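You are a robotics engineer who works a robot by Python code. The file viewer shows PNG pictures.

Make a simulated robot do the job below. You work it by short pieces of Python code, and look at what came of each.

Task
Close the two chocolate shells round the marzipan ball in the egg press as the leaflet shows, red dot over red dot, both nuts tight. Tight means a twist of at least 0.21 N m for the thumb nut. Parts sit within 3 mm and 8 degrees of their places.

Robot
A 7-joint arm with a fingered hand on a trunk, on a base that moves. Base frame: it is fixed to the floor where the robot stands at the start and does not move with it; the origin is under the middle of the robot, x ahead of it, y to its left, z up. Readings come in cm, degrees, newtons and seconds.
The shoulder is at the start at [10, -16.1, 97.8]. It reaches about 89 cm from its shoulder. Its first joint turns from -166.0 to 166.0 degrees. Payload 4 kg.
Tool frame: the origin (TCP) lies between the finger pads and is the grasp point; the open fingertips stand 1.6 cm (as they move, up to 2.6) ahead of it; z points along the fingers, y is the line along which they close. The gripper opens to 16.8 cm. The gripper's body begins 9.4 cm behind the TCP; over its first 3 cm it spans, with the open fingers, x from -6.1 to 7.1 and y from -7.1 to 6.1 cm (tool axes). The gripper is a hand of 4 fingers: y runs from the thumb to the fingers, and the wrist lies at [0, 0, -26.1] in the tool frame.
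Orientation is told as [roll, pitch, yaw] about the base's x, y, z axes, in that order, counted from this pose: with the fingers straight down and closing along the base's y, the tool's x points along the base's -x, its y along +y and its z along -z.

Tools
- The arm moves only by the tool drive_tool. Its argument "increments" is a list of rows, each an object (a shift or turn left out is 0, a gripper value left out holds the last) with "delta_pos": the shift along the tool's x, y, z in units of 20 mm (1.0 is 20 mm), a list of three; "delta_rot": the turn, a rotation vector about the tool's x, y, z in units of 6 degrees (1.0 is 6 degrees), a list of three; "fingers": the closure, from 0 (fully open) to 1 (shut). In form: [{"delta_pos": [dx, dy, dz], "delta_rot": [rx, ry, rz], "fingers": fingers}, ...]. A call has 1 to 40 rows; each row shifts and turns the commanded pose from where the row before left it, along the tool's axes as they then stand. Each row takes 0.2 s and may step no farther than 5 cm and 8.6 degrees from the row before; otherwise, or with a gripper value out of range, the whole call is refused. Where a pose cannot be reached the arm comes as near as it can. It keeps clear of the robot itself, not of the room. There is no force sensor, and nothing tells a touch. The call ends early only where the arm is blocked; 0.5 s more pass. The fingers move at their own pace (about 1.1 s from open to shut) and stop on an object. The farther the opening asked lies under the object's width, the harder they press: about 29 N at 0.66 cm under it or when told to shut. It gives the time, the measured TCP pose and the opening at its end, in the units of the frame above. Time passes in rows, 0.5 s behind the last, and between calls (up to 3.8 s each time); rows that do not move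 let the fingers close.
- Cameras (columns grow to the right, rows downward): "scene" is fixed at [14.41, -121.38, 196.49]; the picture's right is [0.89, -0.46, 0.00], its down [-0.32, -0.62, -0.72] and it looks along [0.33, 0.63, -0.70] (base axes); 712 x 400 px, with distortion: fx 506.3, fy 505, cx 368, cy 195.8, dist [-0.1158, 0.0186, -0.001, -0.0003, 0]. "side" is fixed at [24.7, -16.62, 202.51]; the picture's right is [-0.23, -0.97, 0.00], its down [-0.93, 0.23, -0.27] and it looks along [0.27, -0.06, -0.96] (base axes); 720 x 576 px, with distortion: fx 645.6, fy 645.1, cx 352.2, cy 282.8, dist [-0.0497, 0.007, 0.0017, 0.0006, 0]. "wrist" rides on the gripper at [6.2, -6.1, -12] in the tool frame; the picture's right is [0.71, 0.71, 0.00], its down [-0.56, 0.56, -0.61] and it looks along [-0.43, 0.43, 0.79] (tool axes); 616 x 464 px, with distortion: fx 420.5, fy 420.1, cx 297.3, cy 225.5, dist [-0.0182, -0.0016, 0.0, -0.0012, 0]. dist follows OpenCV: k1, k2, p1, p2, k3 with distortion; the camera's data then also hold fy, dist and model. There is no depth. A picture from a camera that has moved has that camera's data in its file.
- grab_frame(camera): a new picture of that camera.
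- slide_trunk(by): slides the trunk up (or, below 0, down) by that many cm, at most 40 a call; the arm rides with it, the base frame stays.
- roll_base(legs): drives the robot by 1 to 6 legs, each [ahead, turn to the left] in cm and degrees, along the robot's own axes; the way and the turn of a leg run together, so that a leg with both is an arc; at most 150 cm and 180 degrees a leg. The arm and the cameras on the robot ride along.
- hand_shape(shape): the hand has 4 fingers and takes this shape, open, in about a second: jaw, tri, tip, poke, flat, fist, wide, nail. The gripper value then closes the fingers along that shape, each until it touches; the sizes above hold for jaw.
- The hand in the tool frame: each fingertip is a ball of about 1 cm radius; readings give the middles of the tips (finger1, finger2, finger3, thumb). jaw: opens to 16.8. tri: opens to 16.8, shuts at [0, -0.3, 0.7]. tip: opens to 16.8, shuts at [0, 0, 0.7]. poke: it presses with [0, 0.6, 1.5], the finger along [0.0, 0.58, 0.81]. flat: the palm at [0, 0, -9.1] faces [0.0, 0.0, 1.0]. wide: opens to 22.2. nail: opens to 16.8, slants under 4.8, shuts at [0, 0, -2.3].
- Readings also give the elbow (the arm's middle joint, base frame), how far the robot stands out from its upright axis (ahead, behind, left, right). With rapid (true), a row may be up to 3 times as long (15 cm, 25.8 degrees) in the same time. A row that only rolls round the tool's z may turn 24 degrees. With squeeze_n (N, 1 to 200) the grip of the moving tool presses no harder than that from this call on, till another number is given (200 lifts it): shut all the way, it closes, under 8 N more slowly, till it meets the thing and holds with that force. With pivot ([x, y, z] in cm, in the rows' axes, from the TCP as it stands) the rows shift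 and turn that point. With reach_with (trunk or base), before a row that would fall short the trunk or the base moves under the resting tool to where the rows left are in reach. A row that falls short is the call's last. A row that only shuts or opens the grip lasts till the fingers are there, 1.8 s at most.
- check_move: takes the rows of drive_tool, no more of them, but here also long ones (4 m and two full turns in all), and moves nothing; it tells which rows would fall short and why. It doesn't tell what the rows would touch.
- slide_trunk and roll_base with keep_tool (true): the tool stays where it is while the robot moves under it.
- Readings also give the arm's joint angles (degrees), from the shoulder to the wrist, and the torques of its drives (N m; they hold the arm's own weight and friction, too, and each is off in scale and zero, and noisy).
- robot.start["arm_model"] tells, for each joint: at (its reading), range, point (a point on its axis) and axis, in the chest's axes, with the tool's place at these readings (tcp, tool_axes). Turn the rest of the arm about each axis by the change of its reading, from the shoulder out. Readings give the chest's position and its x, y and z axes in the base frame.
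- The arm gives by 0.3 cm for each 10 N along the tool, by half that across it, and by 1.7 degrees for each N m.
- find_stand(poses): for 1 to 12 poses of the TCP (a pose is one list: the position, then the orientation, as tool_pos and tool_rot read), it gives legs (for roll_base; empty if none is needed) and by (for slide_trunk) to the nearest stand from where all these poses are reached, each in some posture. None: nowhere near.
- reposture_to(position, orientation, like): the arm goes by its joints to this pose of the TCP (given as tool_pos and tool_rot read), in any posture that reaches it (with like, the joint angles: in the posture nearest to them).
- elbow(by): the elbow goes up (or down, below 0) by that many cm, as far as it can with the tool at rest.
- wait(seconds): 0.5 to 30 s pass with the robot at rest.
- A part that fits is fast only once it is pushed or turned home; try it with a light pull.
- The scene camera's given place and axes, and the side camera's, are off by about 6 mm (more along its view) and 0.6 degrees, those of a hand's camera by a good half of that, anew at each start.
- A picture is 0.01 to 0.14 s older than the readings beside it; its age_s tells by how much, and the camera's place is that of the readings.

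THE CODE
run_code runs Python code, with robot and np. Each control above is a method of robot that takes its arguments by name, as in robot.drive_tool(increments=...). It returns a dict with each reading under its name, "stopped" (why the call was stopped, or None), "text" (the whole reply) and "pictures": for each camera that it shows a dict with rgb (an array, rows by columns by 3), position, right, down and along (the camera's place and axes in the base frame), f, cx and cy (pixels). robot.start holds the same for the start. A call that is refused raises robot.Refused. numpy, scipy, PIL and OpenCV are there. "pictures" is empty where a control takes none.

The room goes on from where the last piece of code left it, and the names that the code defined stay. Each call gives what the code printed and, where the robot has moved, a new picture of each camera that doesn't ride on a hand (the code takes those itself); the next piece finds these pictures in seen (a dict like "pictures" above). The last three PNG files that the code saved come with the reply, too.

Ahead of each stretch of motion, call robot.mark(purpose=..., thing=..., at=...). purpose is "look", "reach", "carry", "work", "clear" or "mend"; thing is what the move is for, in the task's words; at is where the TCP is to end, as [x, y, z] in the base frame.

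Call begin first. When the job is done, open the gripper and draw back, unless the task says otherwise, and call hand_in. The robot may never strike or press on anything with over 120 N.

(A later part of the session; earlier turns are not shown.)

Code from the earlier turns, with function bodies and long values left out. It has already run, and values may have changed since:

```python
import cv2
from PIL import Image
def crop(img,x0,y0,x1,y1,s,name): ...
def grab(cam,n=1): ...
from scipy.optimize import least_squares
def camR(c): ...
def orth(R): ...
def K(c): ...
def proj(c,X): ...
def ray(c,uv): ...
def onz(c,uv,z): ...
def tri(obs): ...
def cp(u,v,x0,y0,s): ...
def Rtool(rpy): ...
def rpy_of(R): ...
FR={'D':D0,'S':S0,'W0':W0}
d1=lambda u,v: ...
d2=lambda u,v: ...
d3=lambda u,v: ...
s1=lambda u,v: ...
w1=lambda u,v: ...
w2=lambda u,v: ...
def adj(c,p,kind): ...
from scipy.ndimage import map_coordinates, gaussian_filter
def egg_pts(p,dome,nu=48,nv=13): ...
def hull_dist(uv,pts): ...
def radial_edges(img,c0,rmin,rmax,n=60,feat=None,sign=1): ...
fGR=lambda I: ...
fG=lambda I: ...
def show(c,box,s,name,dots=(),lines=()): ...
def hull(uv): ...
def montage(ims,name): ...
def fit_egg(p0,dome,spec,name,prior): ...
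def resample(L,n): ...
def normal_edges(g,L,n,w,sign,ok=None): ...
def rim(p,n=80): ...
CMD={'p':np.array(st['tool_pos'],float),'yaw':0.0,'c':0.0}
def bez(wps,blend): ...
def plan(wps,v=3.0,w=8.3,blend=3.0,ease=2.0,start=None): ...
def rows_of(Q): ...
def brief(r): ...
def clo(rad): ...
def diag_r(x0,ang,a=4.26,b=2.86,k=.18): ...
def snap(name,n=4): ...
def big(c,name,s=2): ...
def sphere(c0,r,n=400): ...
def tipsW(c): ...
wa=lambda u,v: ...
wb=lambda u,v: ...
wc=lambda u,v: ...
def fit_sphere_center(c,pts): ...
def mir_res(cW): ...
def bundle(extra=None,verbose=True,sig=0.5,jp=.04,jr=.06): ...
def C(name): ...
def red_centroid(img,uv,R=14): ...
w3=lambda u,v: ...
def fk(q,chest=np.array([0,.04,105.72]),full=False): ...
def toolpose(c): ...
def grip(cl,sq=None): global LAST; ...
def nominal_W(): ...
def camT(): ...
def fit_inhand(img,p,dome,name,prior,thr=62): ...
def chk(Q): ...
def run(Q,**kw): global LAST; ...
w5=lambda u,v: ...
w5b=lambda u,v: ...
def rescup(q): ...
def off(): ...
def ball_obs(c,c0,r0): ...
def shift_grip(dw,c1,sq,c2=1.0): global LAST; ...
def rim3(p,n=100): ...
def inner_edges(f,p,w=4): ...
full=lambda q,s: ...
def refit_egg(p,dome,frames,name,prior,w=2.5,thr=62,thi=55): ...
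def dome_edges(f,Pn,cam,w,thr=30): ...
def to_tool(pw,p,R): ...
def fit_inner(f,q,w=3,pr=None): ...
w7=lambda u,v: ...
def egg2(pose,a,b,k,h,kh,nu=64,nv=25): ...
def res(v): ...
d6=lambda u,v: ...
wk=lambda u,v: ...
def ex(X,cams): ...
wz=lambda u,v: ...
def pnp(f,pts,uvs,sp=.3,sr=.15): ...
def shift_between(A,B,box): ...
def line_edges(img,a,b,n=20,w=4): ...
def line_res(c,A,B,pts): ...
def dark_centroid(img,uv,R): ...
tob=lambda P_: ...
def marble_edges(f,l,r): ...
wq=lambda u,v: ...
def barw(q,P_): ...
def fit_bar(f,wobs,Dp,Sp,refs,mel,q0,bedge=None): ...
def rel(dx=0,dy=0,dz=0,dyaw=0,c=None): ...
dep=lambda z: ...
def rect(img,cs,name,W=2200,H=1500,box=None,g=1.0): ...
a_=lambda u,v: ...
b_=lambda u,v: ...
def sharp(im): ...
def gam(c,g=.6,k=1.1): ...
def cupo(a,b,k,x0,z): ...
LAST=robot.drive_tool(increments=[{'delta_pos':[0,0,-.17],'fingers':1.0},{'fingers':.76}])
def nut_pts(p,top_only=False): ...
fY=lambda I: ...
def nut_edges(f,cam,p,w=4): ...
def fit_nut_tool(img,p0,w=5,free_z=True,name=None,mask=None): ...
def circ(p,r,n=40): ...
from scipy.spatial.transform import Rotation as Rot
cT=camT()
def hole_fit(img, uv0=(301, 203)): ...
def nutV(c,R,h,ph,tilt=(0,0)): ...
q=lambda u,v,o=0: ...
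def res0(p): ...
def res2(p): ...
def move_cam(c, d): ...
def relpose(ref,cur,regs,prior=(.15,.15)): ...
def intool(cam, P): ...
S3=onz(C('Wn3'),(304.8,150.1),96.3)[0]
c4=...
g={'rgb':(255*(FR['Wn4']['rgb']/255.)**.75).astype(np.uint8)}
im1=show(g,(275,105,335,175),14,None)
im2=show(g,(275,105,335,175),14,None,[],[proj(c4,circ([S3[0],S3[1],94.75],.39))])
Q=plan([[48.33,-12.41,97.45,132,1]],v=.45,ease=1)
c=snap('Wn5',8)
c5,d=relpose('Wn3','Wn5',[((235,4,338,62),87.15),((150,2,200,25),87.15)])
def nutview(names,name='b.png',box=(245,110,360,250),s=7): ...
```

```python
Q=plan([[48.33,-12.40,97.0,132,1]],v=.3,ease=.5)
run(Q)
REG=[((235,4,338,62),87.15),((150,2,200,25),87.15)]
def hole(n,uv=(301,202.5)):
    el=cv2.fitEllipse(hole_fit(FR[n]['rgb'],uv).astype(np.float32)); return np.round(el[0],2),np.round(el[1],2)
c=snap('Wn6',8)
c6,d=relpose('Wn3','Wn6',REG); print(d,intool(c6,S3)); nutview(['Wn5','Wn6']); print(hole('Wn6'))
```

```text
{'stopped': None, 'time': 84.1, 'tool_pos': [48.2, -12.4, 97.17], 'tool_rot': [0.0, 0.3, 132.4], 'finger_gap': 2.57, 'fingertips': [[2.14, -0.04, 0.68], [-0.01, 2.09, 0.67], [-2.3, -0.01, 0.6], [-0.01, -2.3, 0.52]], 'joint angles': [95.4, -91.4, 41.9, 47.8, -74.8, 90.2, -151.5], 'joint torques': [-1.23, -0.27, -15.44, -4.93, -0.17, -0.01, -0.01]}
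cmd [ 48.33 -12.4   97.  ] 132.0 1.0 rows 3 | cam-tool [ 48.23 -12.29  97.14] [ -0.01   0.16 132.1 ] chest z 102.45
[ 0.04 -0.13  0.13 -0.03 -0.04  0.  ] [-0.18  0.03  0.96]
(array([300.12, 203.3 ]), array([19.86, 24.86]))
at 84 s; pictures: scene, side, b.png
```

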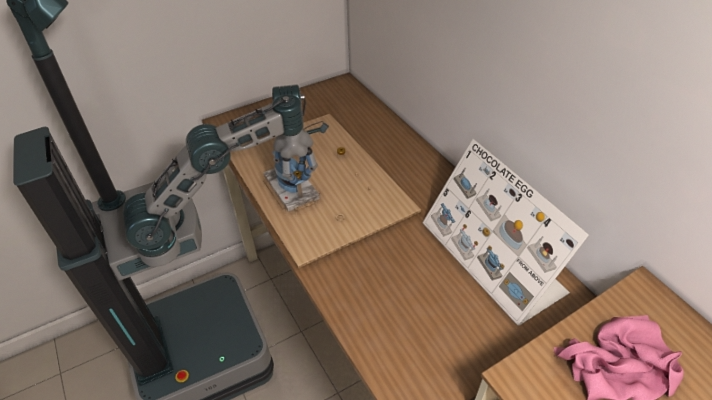

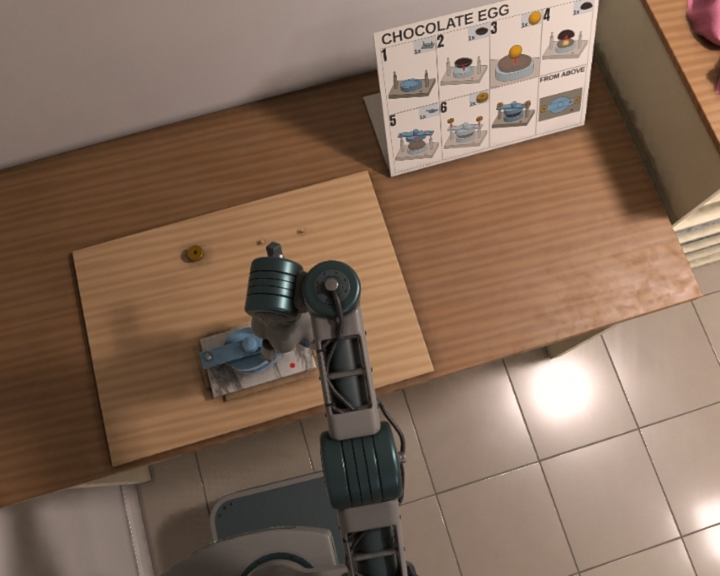

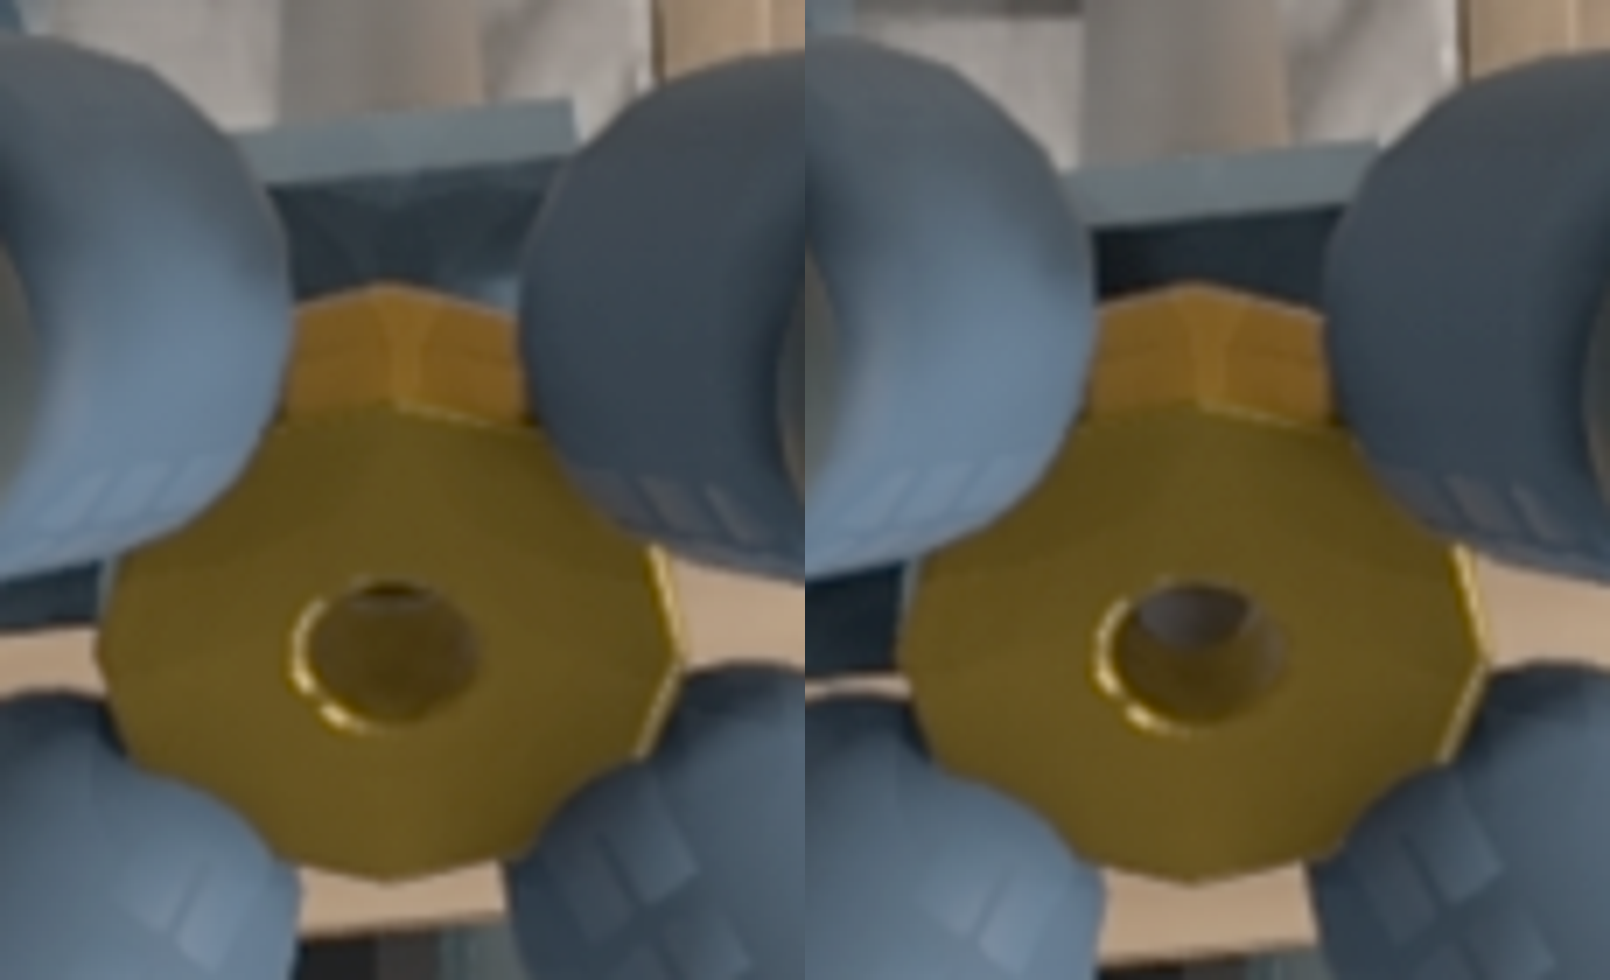

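```python
def rollQ(total,start=None,w=22,ease=1.5,c=None):
    s0=start if start is not None else np.r_[CMD['p'],CMD['yaw'],CMD['c']]
    return plan([np.r_[s0[:3],s0[3]+total,s0[4] if c is None else c]],w=w,ease=ease,start=s0)
def cat(*Qs): return np.vstack([Qs[0]]+[q[1:] for q in Qs[1:]])
Q1=np.array([rel(),rel(0,.02,-.07,-3),rel(0,.05,-.14,-10),rel(0,.08,-.2,-18)])
Q=cat(Q1,rollQ(-102,Q1[-1],w=20,ease=1))
print(np.round(Q,2))
if chk(Q):
    robot.mark(purpose='work',thing='thumb nut',at=[48.25,-12.33,96.9])
    run(Q)
    c=snap('Wn7',8); nutview(['Wn6','Wn7']); print(hole('Wn7')); big(c,'a.png')
```

```text
[[ 48.33 -12.4   97.   132.     1.  ]
 [ 48.33 -12.38  96.93 129.     1.  ]
 [ 48.33 -12.35  96.86 122.     1.  ]
 [ 48.33 -12.32  96.8  114.     1.  ]
 [ 48.33 -12.32  96.8  105.5    1.  ]
 [ 48.33 -12.32  96.8   88.5    1.  ]
 [ 48.33 -12.32  96.8   71.5    1.  ]
 [ 48.33 -12.32  96.8   54.5    1.  ]
 [ 48.33 -12.32  96.8   37.5    1.  ]
 [ 48.33 -12.32  96.8   20.5    1.  ]
 [ 48.33 -12.32  96.8   12.     1.  ]]
10 every row is in reach
{'stopped': None, 'time': 86.6, 'tool_pos': [48.16, -12.2, 96.97], 'tool_rot': [0.0, 0.0, 12.6], 'finger_gap': 2.54, 'fingertips': [[2.14, -0.04, 0.68], [-0.01, 2.09, 0.67], [-2.14, -0.04, 0.57], [0.04, -2.1, 0.62]], 'joint angles': [110.8, -111.2, 41.4, 48.9, -22.6, 89.7, -79.6], 'joint torques': [-1.11, 0.57, -14.96, -5.57, 0.17, -0.73, 0.03]}
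cmd [ 48.33 -12.32  96.8 ] 12.0 1.0 rows 10 | cam-tool [ 48.2  -12.21  97.14] [ 0.07  0.02 12.52] chest z 102.47
(array([301.21, 203.69]), array([19.57, 24.5 ]))
at 87 s; pictures: scene, side, b.png, a.png
```

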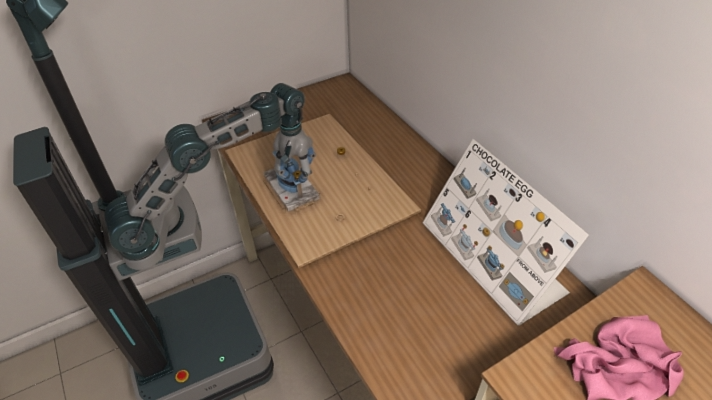

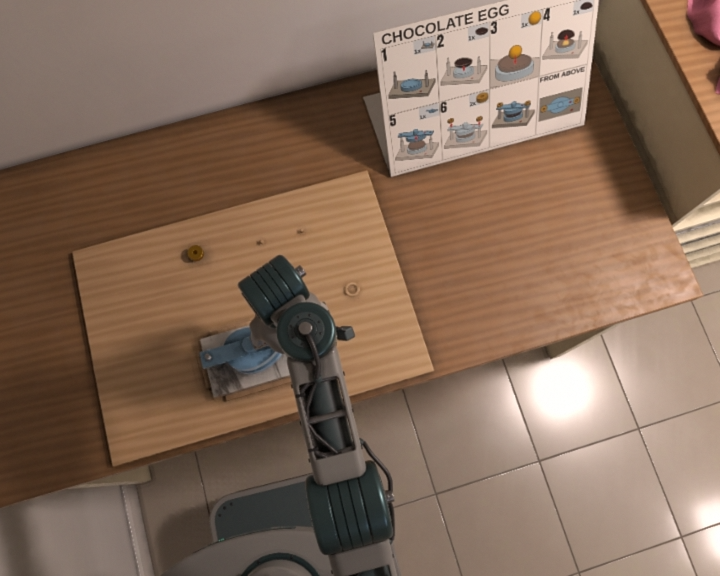

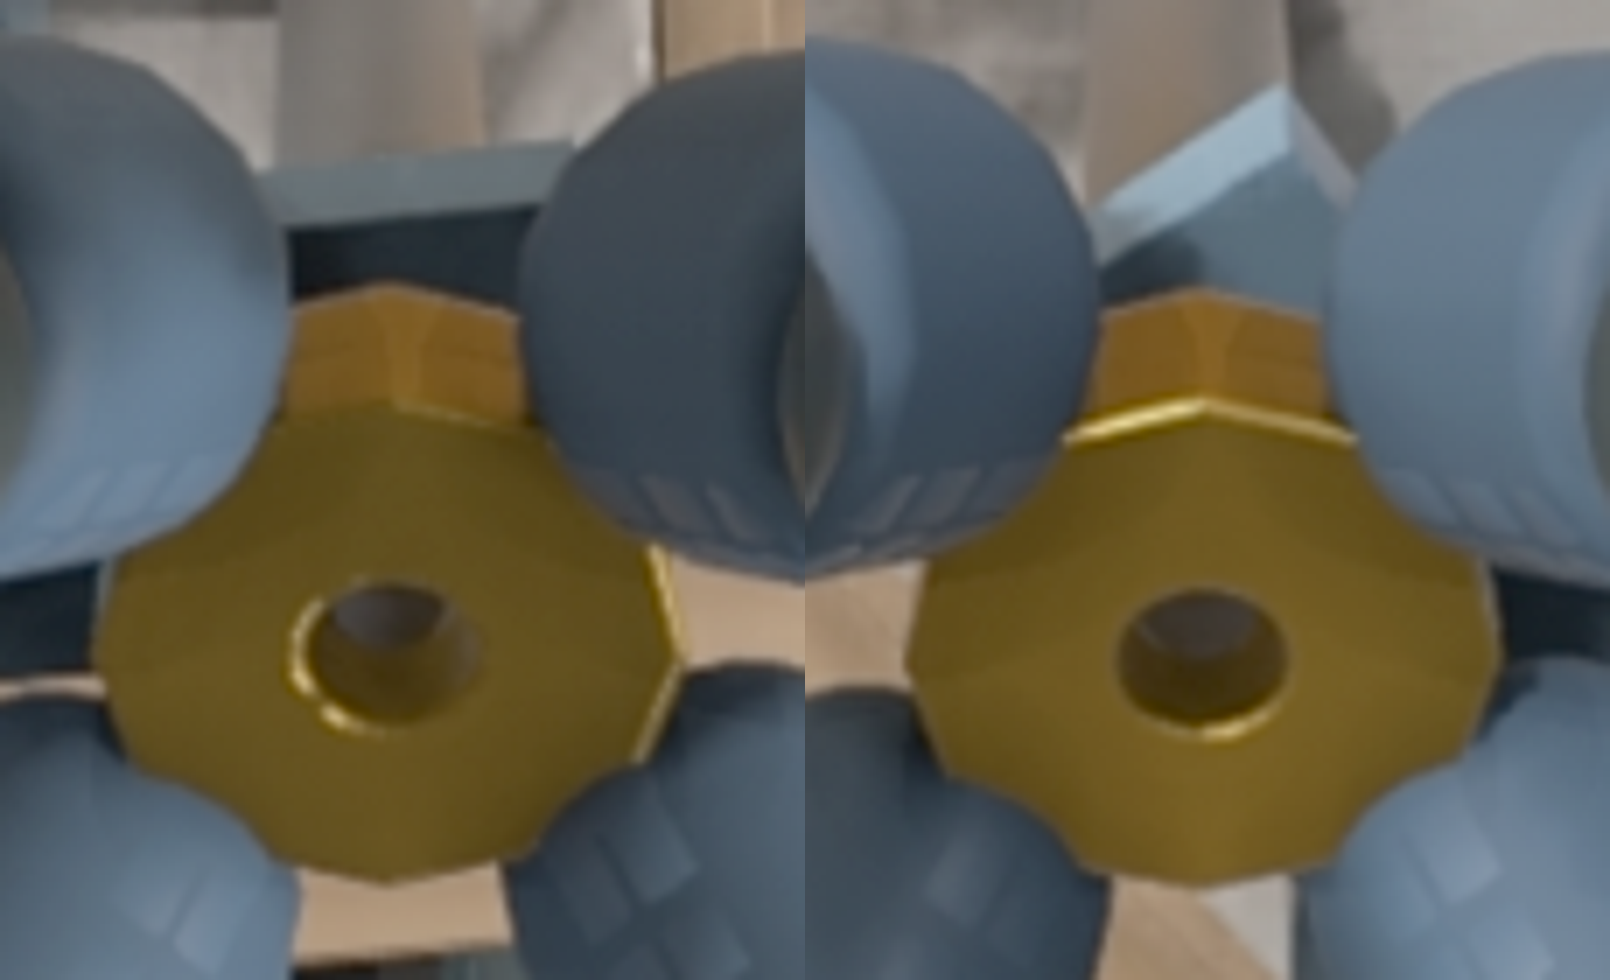

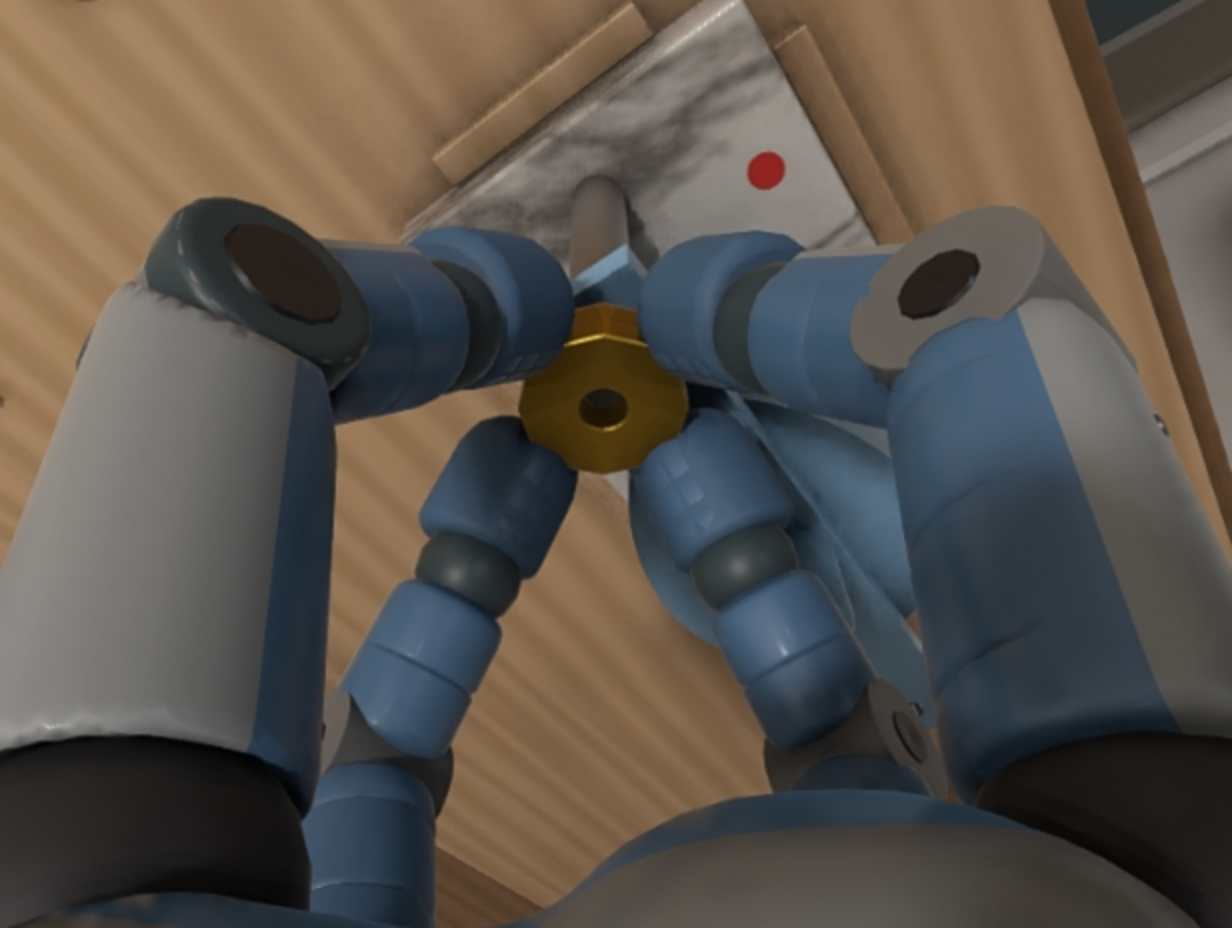

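```python
print([ (j['range']) for j in robot.start['arm_model']['joints']] if 'joints' in robot.start['arm_model'] else robot.start['arm_model'])
Q1=np.array([rel(),rel(0,-.02,-.04,-3),rel(0,-.04,-.08,-11)])
Q=cat(Q1,rollQ(-229,Q1[-1],w=22,ease=1))
if chk(Q):
    run(Q)
    c=snap('Wn8',8); nutview(['Wn7','Wn8']); print(hole('Wn8')); big(c,'a.png'); print(LAST['text'].split('\n')[8:10])
```

```text
{'at': [76.07, -28.23, -3.21, 93.21, -23.84, 90.0, -114.01], 'range': [[-164.0, 164.0], [-135.0, 135.0], [-84.0, 118.0], [2.0, 147.0], [-84.0, 84.0], [-115.0, 115.0], [-172.0, 172.0]], 'point': [[6.0, 0.01, -15.97], [10.0, -16.1, -7.97], [10.0, -16.1, 0.01], [11.42, -17.67, 26.39], [25.62, -33.35, 29.99], [32.46, -36.4, 29.99], [32.46, -36.4, 22.99]], 'axis': [[0.0, -0.0001, -1.0], [0.0, -0.0001, -1.0], [0.7413, 0.6712, -0.0001], [0.7413, 0.6712, -0.0001], [0.0, -0.0001, -1.0], [0.4068, 0.9135, -0.0001], [0.0, -0.0001, -1.0]], 'slides': [False, False, False, False, False, False, False], 'tcp': [32.46, -36.4, 3.91], 'tool_axes': [[-1.0, -0.0001, 0.0], [-0.0001, 1.0, -0.0001], [0.0, -0.0001, -1.0]]}
14 every row is in reach
{'stopped': None, 'time': 90.0, 'tool_pos': [48.19, -12.41, 96.96], 'tool_rot': [0.1, 0.2, 132.2], 'finger_gap': 2.55, 'fingertips': [[2.14, -0.04, 0.68], [-0.01, 2.09, 0.67], [-2.14, -0.04, 0.57], [0.04, -2.1, 0.62]], 'joint angles': [109.4, -118.3, 41.9, 48.2, 33.0, 89.7, 113.7], 'joint torques': [-1.25, -0.05, -15.03, -4.98, -0.17, 0.04, 0.0]}
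cmd [ 48.33 -12.36  96.72] -228.0 1.0 rows 14 | cam-tool [ 48.27 -12.23  96.97] [ -0.05   0.08 132.13] chest z 102.48
(array([300.73, 204.43]), array([19.92, 24.21]))
['elbow: [20.53, -12.26, 119.65]', "joints allow a turn about the tool's z of: [100.0, -360.0]"]
at 90 s; pictures: scene, side, b.png, a.png
```

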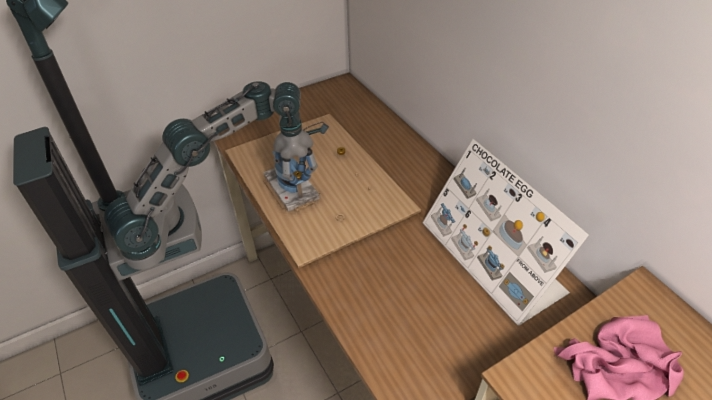

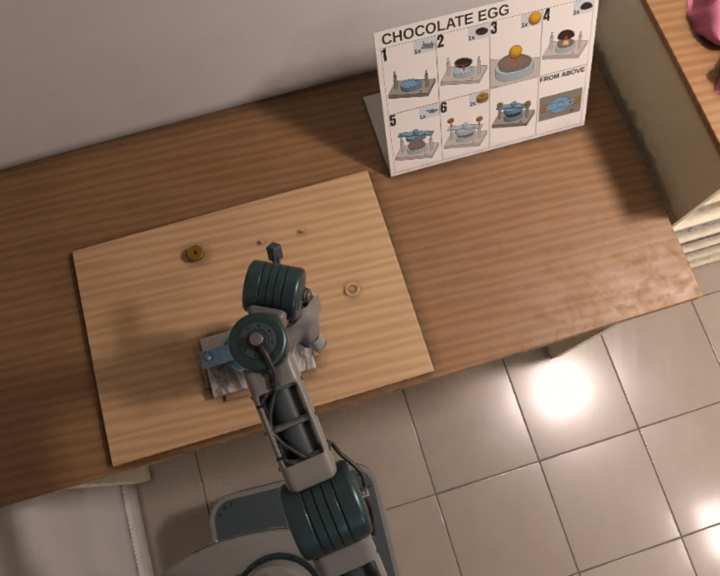

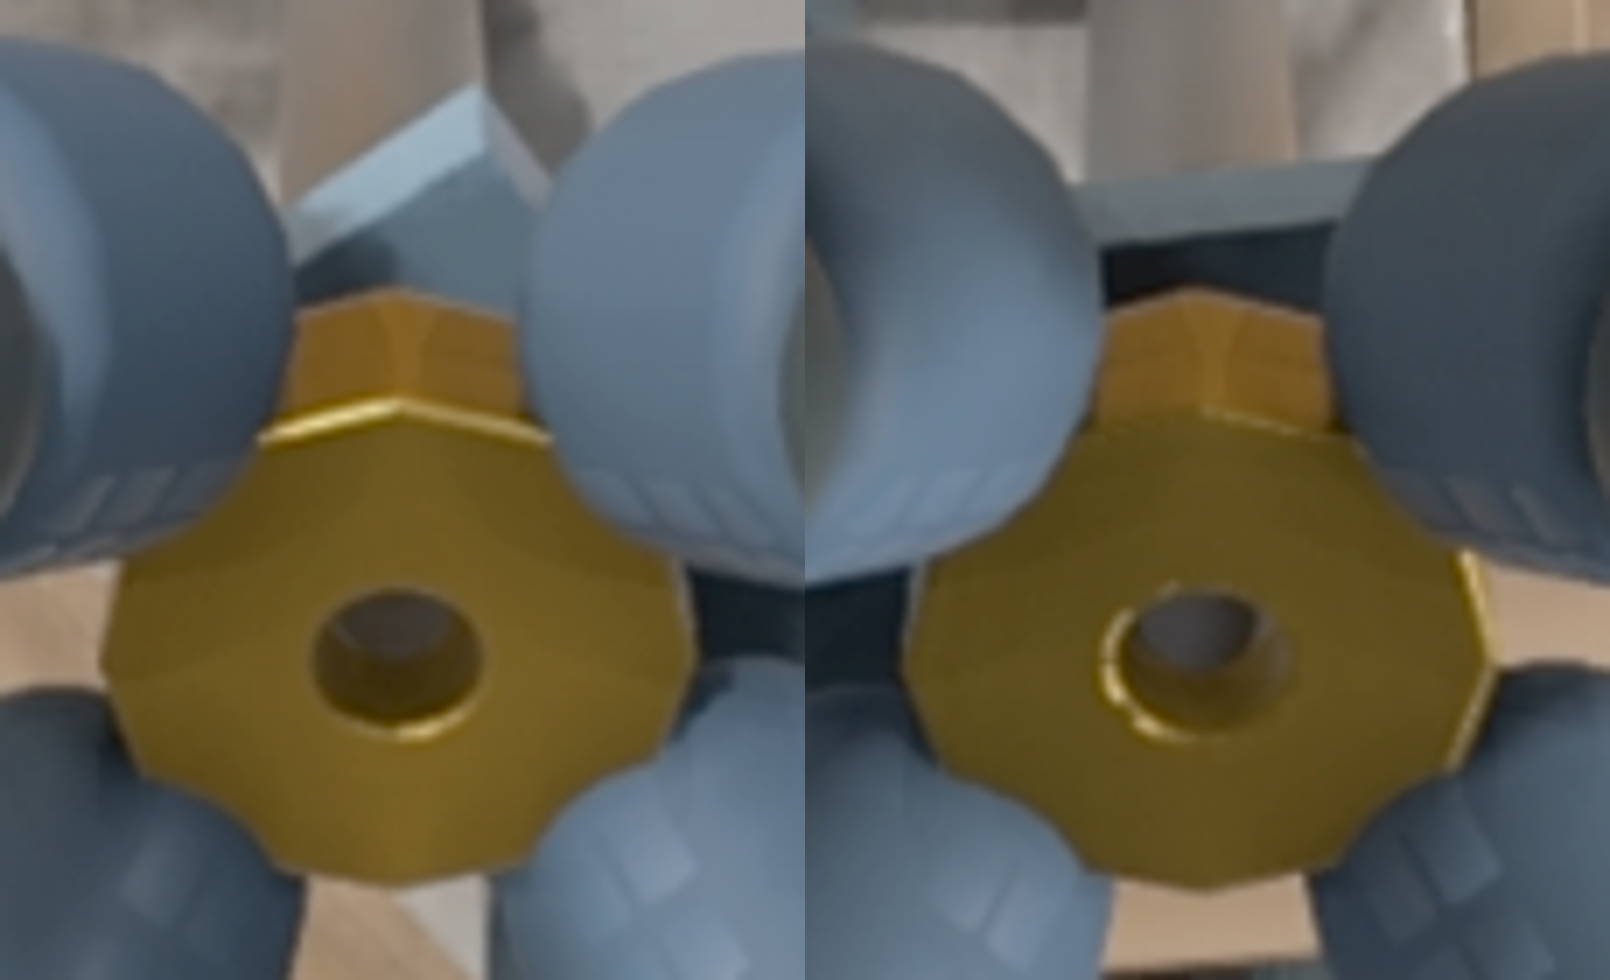

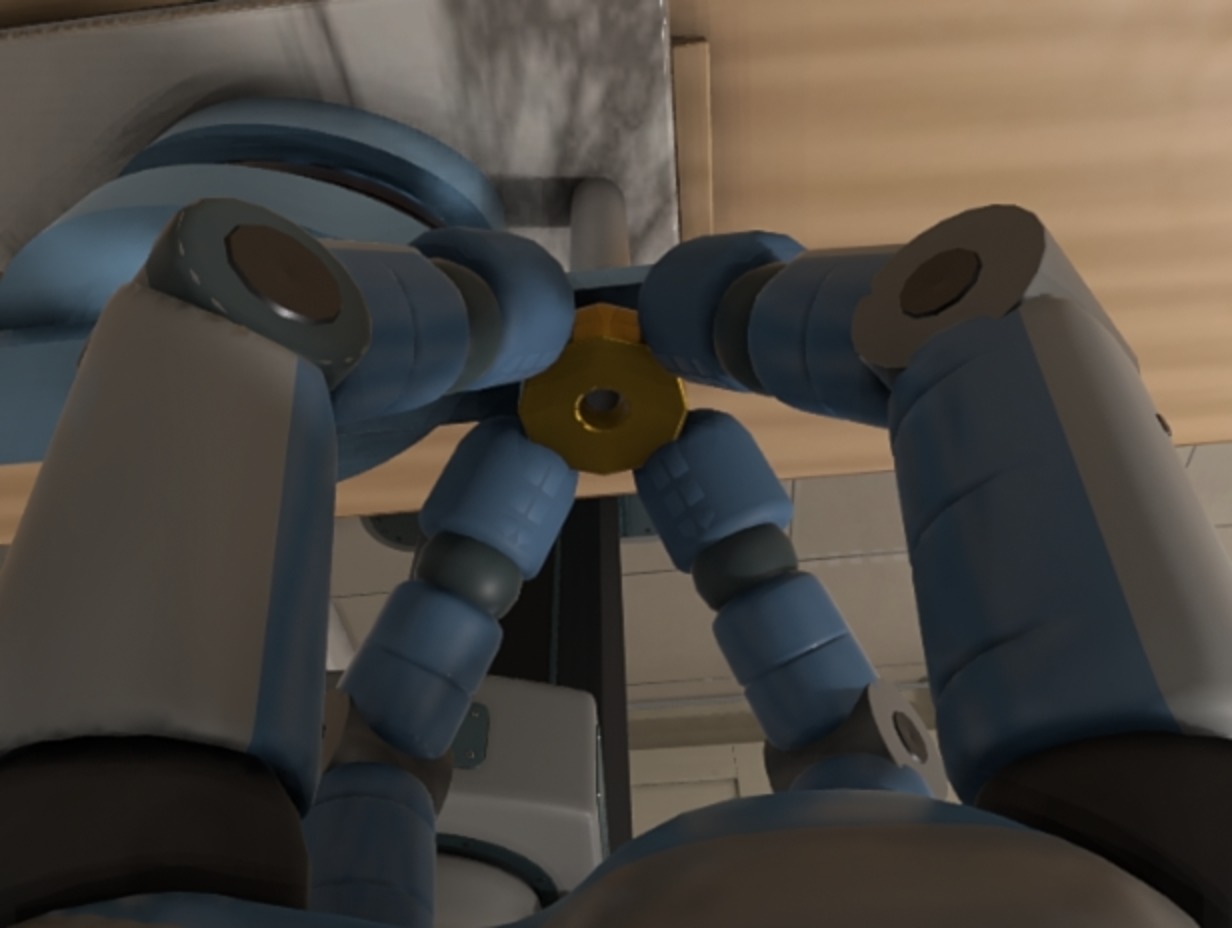

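```python
def gQ(s,c): 
    e=np.array(s,float).copy(); e[4]=c; return np.vstack([s,e])
Qa=rollQ(-84,w=22,ease=1)
Qb=gQ(Qa[-1],.75)
Qc=rollQ(450,Qb[-1],w=23.5,ease=1)
Q=cat(Qa,Qb,Qc); print(len(Q),np.round(Q[:,3]))
if chk(Q):
    run(Qa); c=snap('Wn9',4); print(LAST['text'].split('\n')[9])
    run(cat(Qb,Qc))
    c=snap('Wn10',8); nutview(['Wn8','Wn10']); print(hole('Wn10')); big(c,'a.png'); print(LAST['text'].split('\n')[8:10])
```

```text
28 [-228. -238. -260. -280. -302. -312. -312. -301. -278. -256. -233. -211. -188. -166. -143. -121.  -98.  -76.  -53.  -31.   -8.   14.   37.   59.
   82.  104.  127.  138.]
27 every row is in reach
{'stopped': None, 'time': 91.5, 'tool_pos': [47.99, -12.34, 96.98], 'tool_rot': [0.0, 0.0, 48.3], 'finger_gap': 2.53, 'fingertips': [[2.14, -0.04, 0.68], [-0.01, 2.09, 0.67], [-2.14, -0.04, 0.57], [0.04, -2.1, 0.62]], 'joint angles': [96.8, -111.5, 42.2, 47.8, 71.8, 89.9, 164.6], 'joint torques': [-1.37, 0.51, -15.73, -5.47, -0.28, -0.72, 0.0]}
cmd [ 48.33 -12.36  96.72] -312.0 1.0 rows 5 | cam-tool [ 48.27 -12.22  96.99] [-0.19 -0.03 48.26] chest z 102.51
joints allow a turn about the tool's z of: [10.0, -360.0]
{'stopped': None, 'time': 97.1, 'tool_pos': [48.17, -12.34, 96.87], 'tool_rot': [-0.4, 0.0, 138.7], 'finger_gap': 4.24, 'fingertips': [[2.91, -0.04, 0.72], [0.03, 3.0, 0.62], [-3.0, 0.02, 0.54], [-0.01, -3.02, 0.58]], 'joint angles': [95.3, -91.2, 41.7, 48.3, -74.2, 89.8, -158.7], 'joint torques': [-0.81, 0.07, -15.61, -5.1, -0.02, -0.18, 0.05]}
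cmd [ 48.33 -12.36  96.72] 138.0 0.75 rows 22 | cam-tool [ 48.25 -12.36  96.95] [ -0.35  -0.17 138.73] chest z 102.27
(array([301.26, 204.26]), array([20.91, 21.53]))
['elbow: [24.43, -18.05, 119.45]', "joints allow a turn about the tool's z of: [360.0, -20.0]"]
at 97 s; pictures: scene, side, b.png, a.png
```

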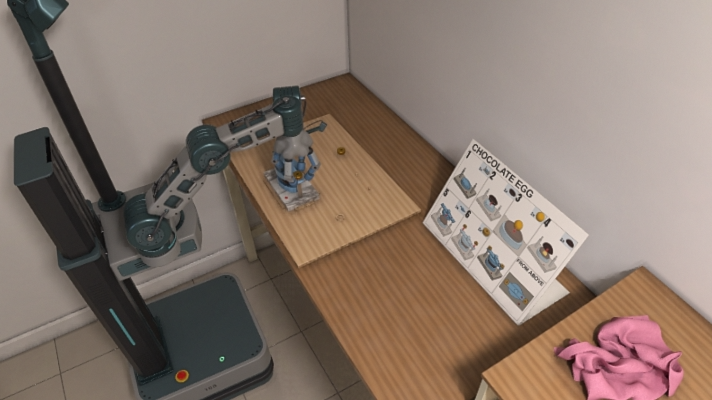

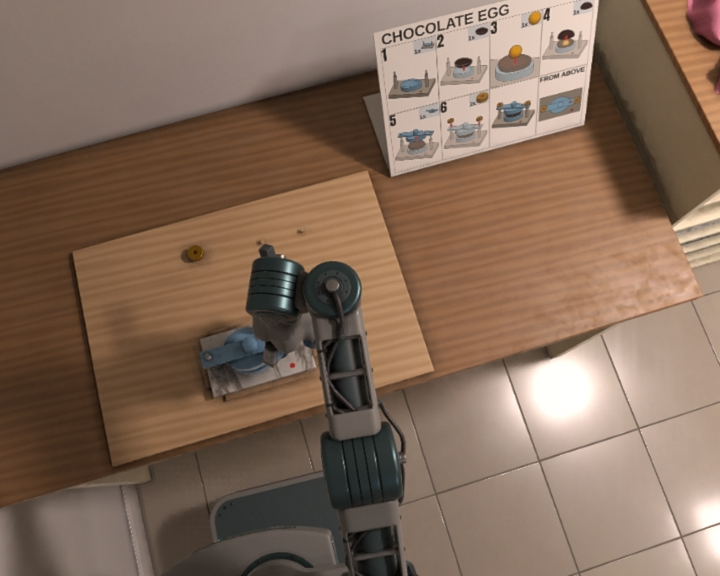

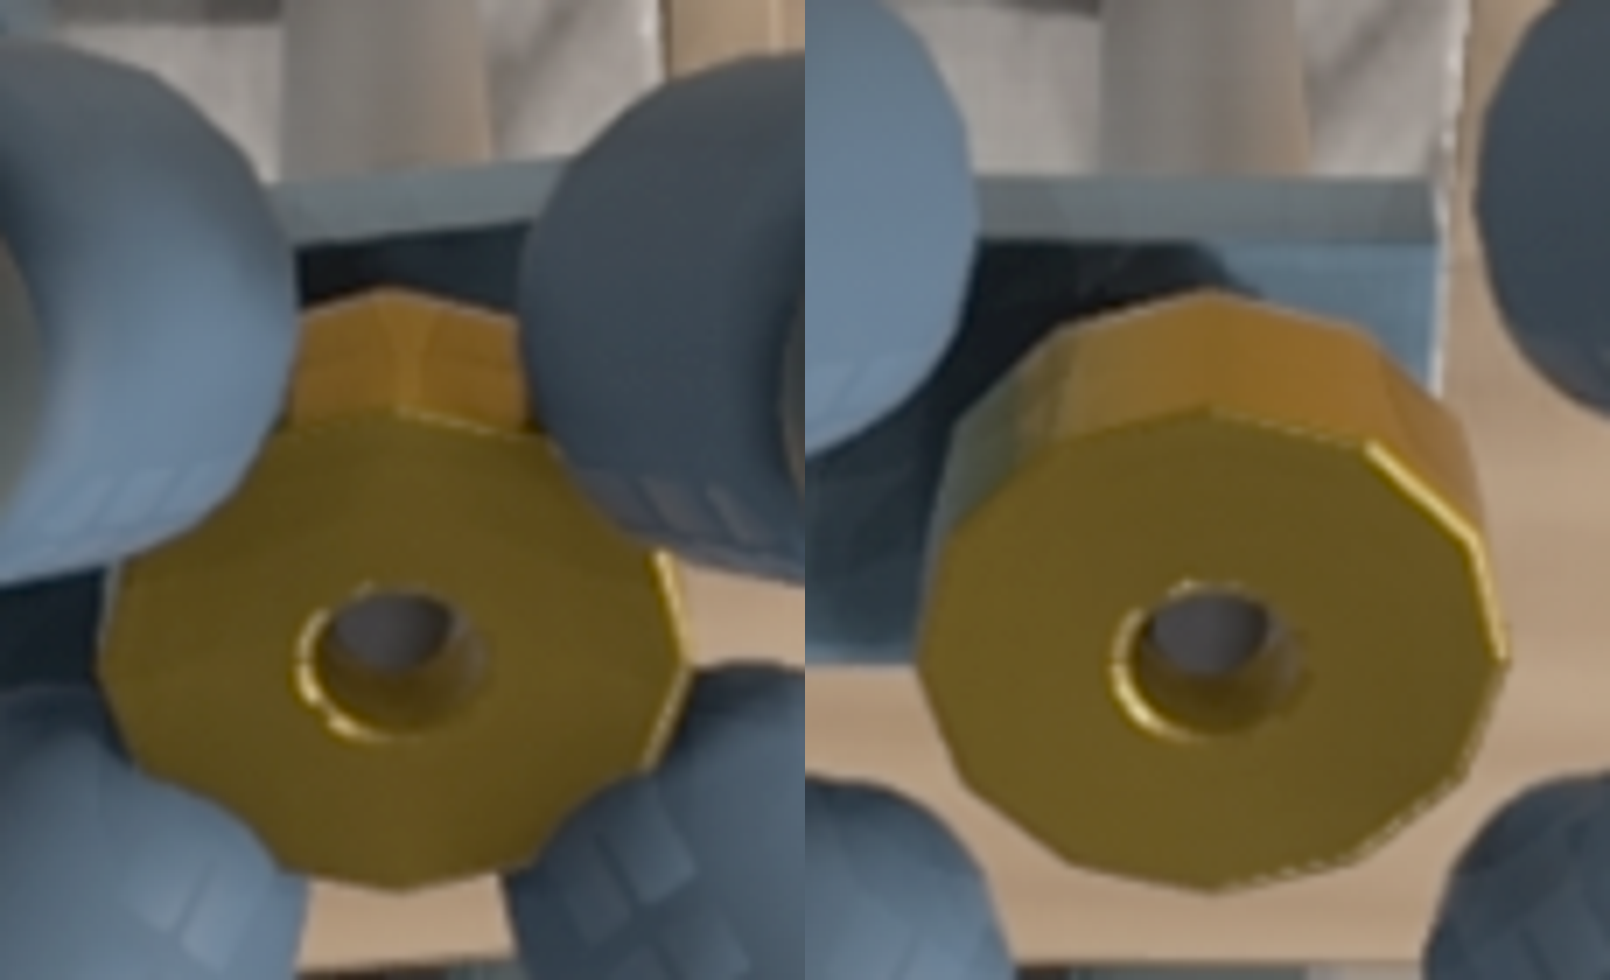

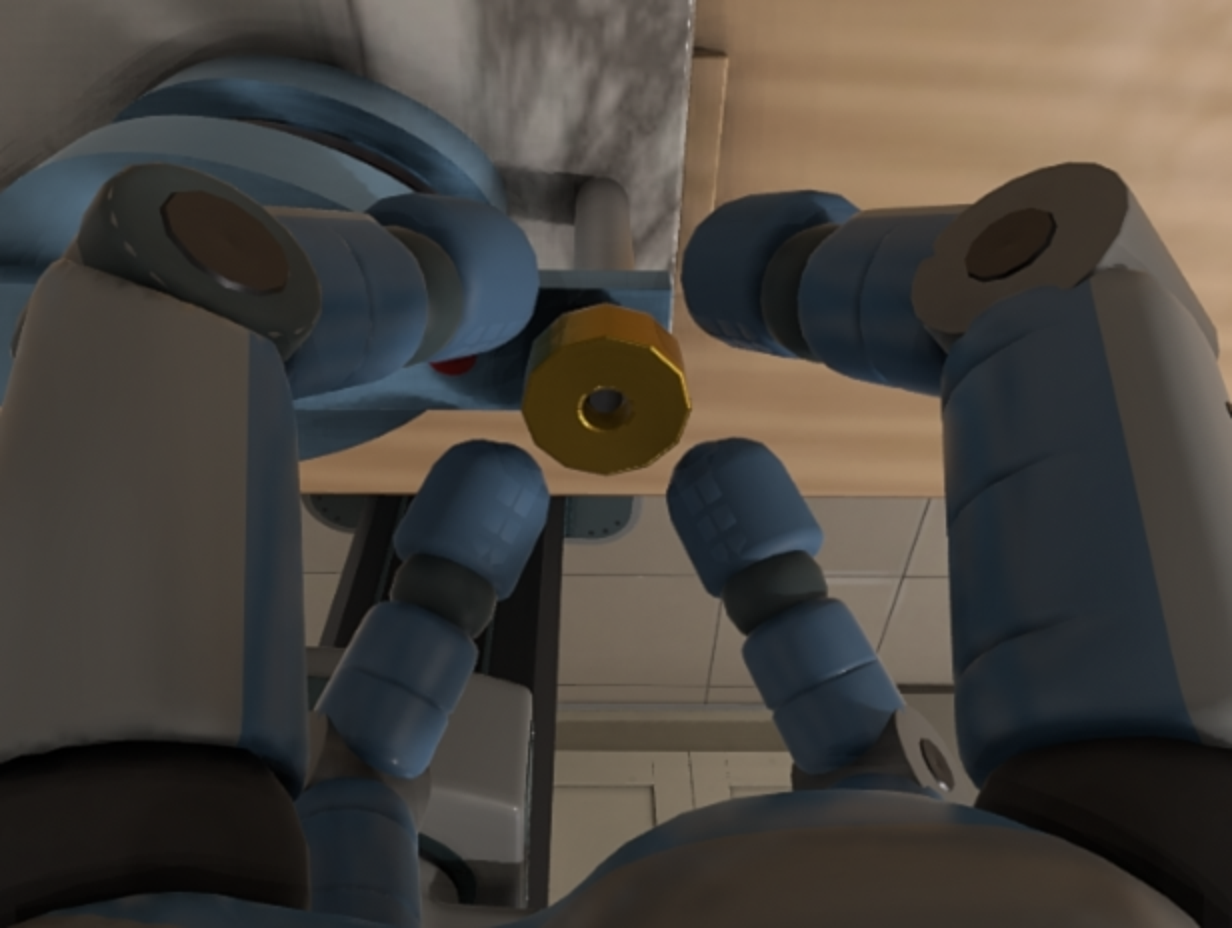

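```python
def helix(total,dz,start=None,w=23.5,ease=1):
    Q=rollQ(total,start,w=w,ease=ease); f=(Q[:,3]-Q[0,3])/total; Q[:,2]+=dz*f; return Q
def cur(): return rel()
HEL=[None]
def stroke(total,dz,sq=8):
    Qg=gQ(cur(),1.0)
    if HEL[0] is not False:
        Q=cat(Qg,helix(total,dz,Qg[-1]))
        if not chk(Q): raise RuntimeError('reach')
        try:
            r=run(Q,squeeze_n=sq); HEL[0]=True; return r
        except robot.Refused as e:
            print('refused',e); HEL[0]=False
    s=Qg[-1]; Q1=np.array([s,s+[0,0,dz,-8,0]])
    Q=cat(Qg,Q1,rollQ(total+8,Q1[-1],w=23.5,ease=.8))
    if not chk(Q): raise RuntimeError('reach')
    return run(Q,squeeze_n=sq)
def rewind(total):
    Qb=gQ(cur(),.75); Q=cat(Qb,rollQ(total,Qb[-1],w=23.5,ease=1))
    if not chk(Q): raise RuntimeError('reach')
    return run(Q)
robot.mark(purpose='work',thing='thumb nut',at=[48.25,-12.33,96.85])
stroke(-450,-.1); snap('Wn11',4)
if abs(LAST['joint torques'][6])<.1:
    rewind(450); c=snap('Wn12',8); nutview(['Wn10','Wn12'])
```

```text
22 every row is in reach
{'stopped': None, 'time': 103.0, 'tool_pos': [48.23, -12.35, 96.74], 'tool_rot': [0.1, -0.1, 48.2], 'finger_gap': 2.65, 'fingertips': [[2.11, 0.03, 0.67], [-0.03, 2.06, 0.7], [-2.3, 0.03, 0.61], [0.01, -2.15, 0.65]], 'joint angles': [96.6, -111.4, 43.1, 46.9, 75.0, 90.1, 161.5], 'joint torques': [-0.4, -0.46, -15.7, -5.69, 0.03, -0.15, -0.01]}
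cmd [ 48.33 -12.36  96.62] -312.0 1.0 rows 22 | cam-tool [ 48.26 -12.37  96.78] [ 0.09 -0.11 48.18] chest z 102.59
22 every row is in reach
{'stopped': None, 'time': 108.5, 'tool_pos': [48.18, -12.38, 96.7], 'tool_rot': [-0.3, 0.0, 138.6], 'finger_gap': 4.46, 'fingertips': [[3.14, 0.0, 0.56], [0.01, 3.06, 0.64], [-3.01, 0.01, 0.61], [0.05, -3.06, 0.65]], 'joint angles': [95.3, -91.1, 43.2, 46.7, -78.3, 89.8, -154.5], 'joint torques': [-0.69, -0.9, -15.57, -5.68, -0.04, -0.09, 0.03]}
cmd [ 48.33 -12.36  96.62] 138.0 0.75 rows 22 | cam-tool [ 48.27 -12.31  96.68] [ -0.22  -0.06 138.4 ] chest z 102.61
at 109 s; pictures: scene, side, b.png
```

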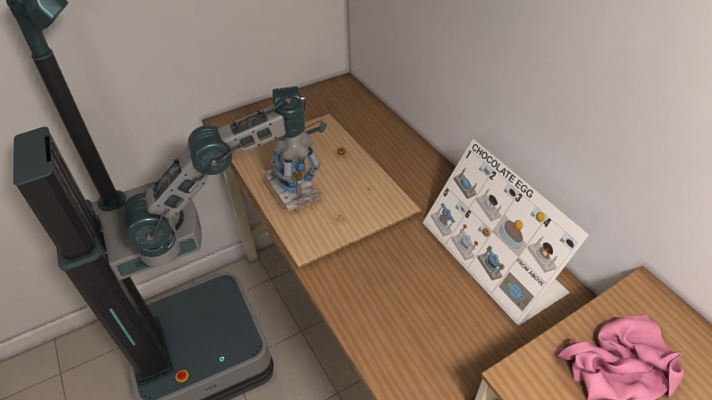

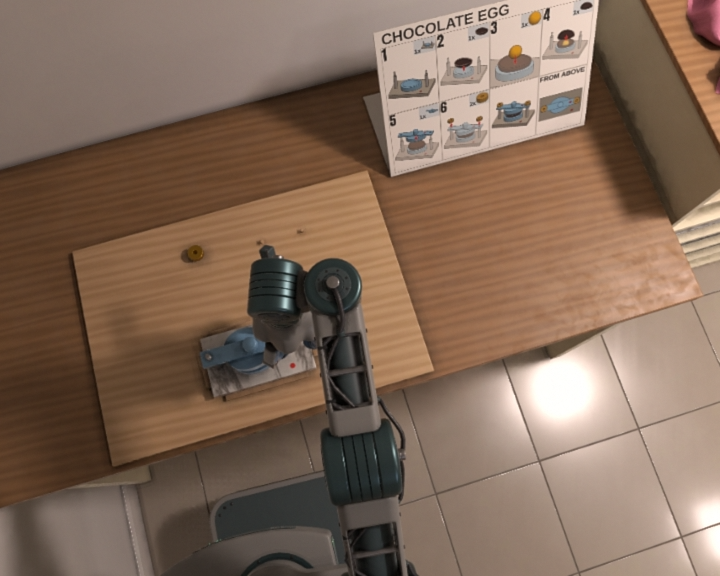

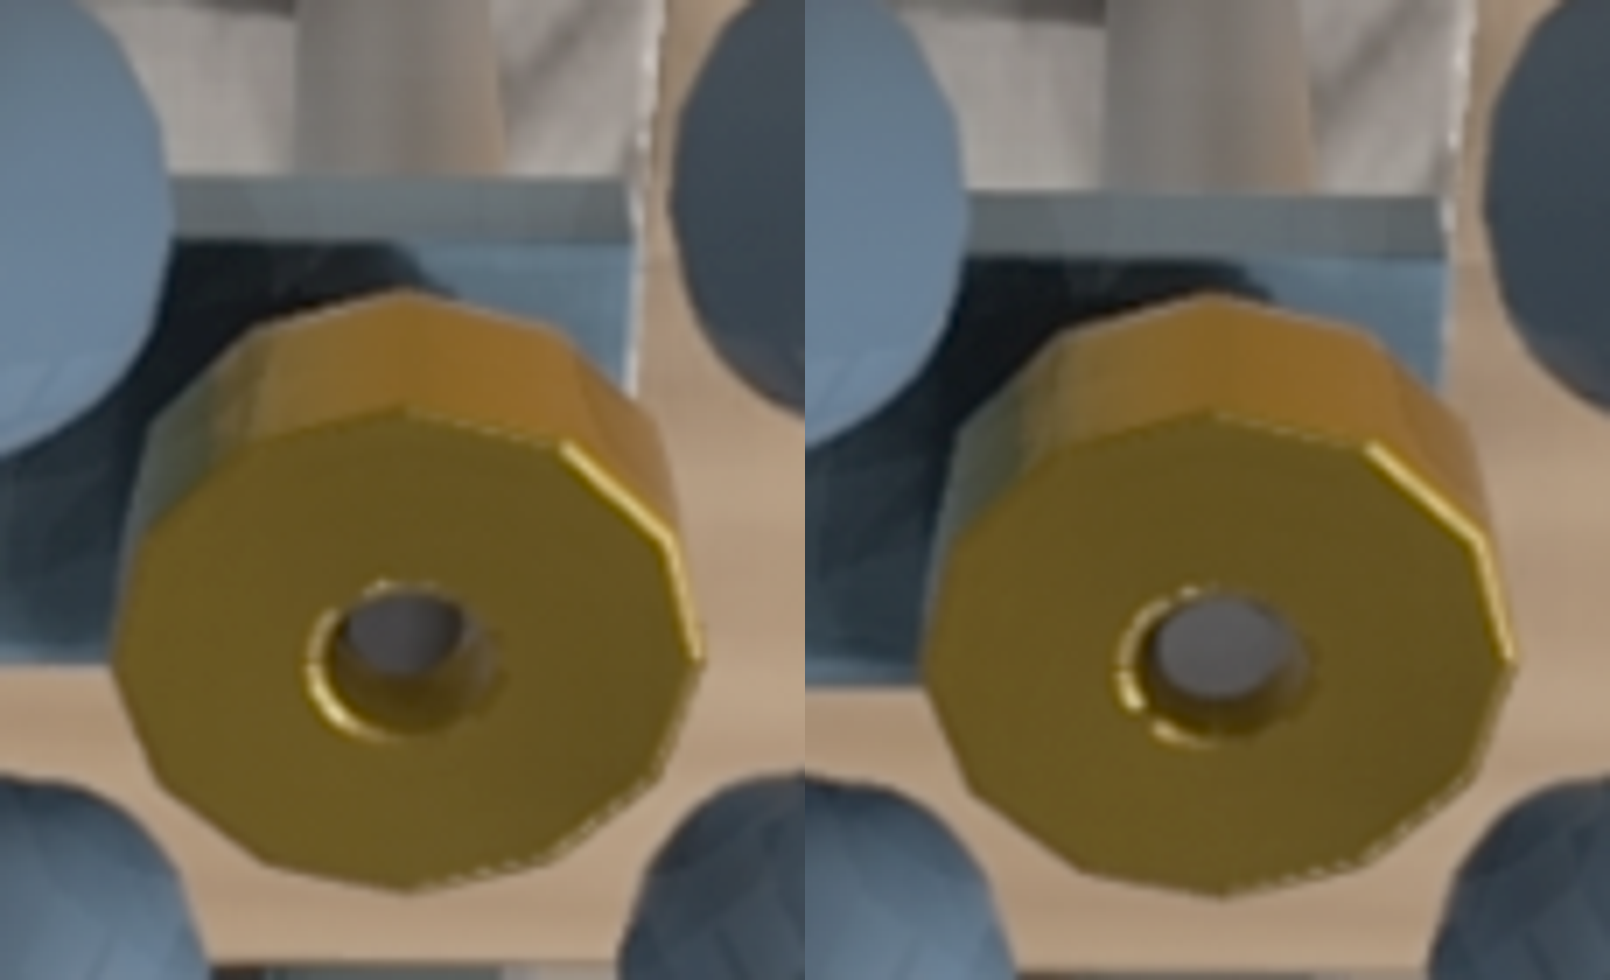

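```python
def prof(n,u0,u1,v0,v1,ch=None):
    im=FR[n]['rgb'].astype(float)[v0:v1,u0:u1]
    return im.mean(1)
def vedge(n,u,v,w=3,hw=1,f=lambda a:a.mean(-1)):
    g=f(FR[n]['rgb'].astype(float)); r=np.arange(v-w,v+w,.05)
    p=np.mean([map_coordinates(g,[r,0*r+u+k],order=3) for k in range(-hw,hw+1)],0); d=np.abs(np.gradient(gaussian_filter(p,8))); return round(r[np.argmax(d)],2)
RB=lambda a:a[...,0]-a[...,2]
for n in('Wn1','Wn2','Wn4','Wn6','Wn7','Wn8','Wn9','Wn10','Wn11','Wn12'):
    print(n,vedge(n,301,151,3,1,RB),vedge(n,301,236,3,1,RB))
n='Wn12'
e1=vedge(n,322,146.5); e0=vedge(n,322,137.5); e2=vedge(n,254,208); print(e0,e1,e2)
for z in(1.9,2.0,2.1,2.2):
    a=onz(cT,(322,e1),z)[0]; b=onz(cT,(254,e2),z)[0]; al=lambda p:(p[0]-p[1])/2**.5
    print(z,round(al(a),2),round(al(b),2),'w',round(al(a)-al(b),2),'mid',round((al(a)+al(b))/2,2))
q7=lambda u,v,o=805: np.array([245+(u-o)/7-.5,110+v/7-.5])
T12={0:(1212,410),1:(1368,447),2:(1478,540),3:(1517,665),4:(1478,785),5:(1367,868),6:(1222,897),7:(1078,870),8:(968,792),9:(922,668),10:(952,548),11:(1055,450)}
B12={0:(1210,291),1:(1365,331),2:(1468,422),11:(1060,332),10:(957,432)}
for Rn in(1.4,1.45,1.5):
    def r12(p):
        T,B=nutV(p[:3],Rn,p[3],p[4]); return np.concatenate([proj(cT,T[k])[0]-q7(*v) for k,v in T12.items()]+[proj(cT,B[k])[0]-q7(*v) for k,v in B12.items()])
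    s=least_squares(r12,[0,0,.2,1.2,-45]); print(Rn,s.x,round(al(s.x),2),np.std(s.fun).round(2))
```

```text
Wn1 150.35 235.1
Wn2 150.35 235.1
Wn4 150.8 235.95
Wn6 150.5 236.6
Wn7 151.15 235.55
Wn8 151.4 237.8
Wn9 151.55 236.6
Wn10 151.6 238.05
Wn11 152.8 237.6
Wn12 152.2 238.0
137.4 146.6 208.0
1.9 1.3 -1.41 w 2.71 mid -0.05
2.0 1.25 -1.48 w 2.73 mid -0.12
2.1 1.2 -1.55 w 2.75 mid -0.18
2.2 1.15 -1.62 w 2.77 mid -0.24
1.4 [  0.29  -0.3   -0.49   1.04 -46.1 ] 0.42 0.44
1.45 [  0.09  -0.09  -0.09   1.08 -46.1 ] 0.13 0.44
1.5 [ -0.1    0.11   0.32   1.11 -46.1 ] -0.15 0.44
at 109 s; pictures: none, as the robot has not moved
```

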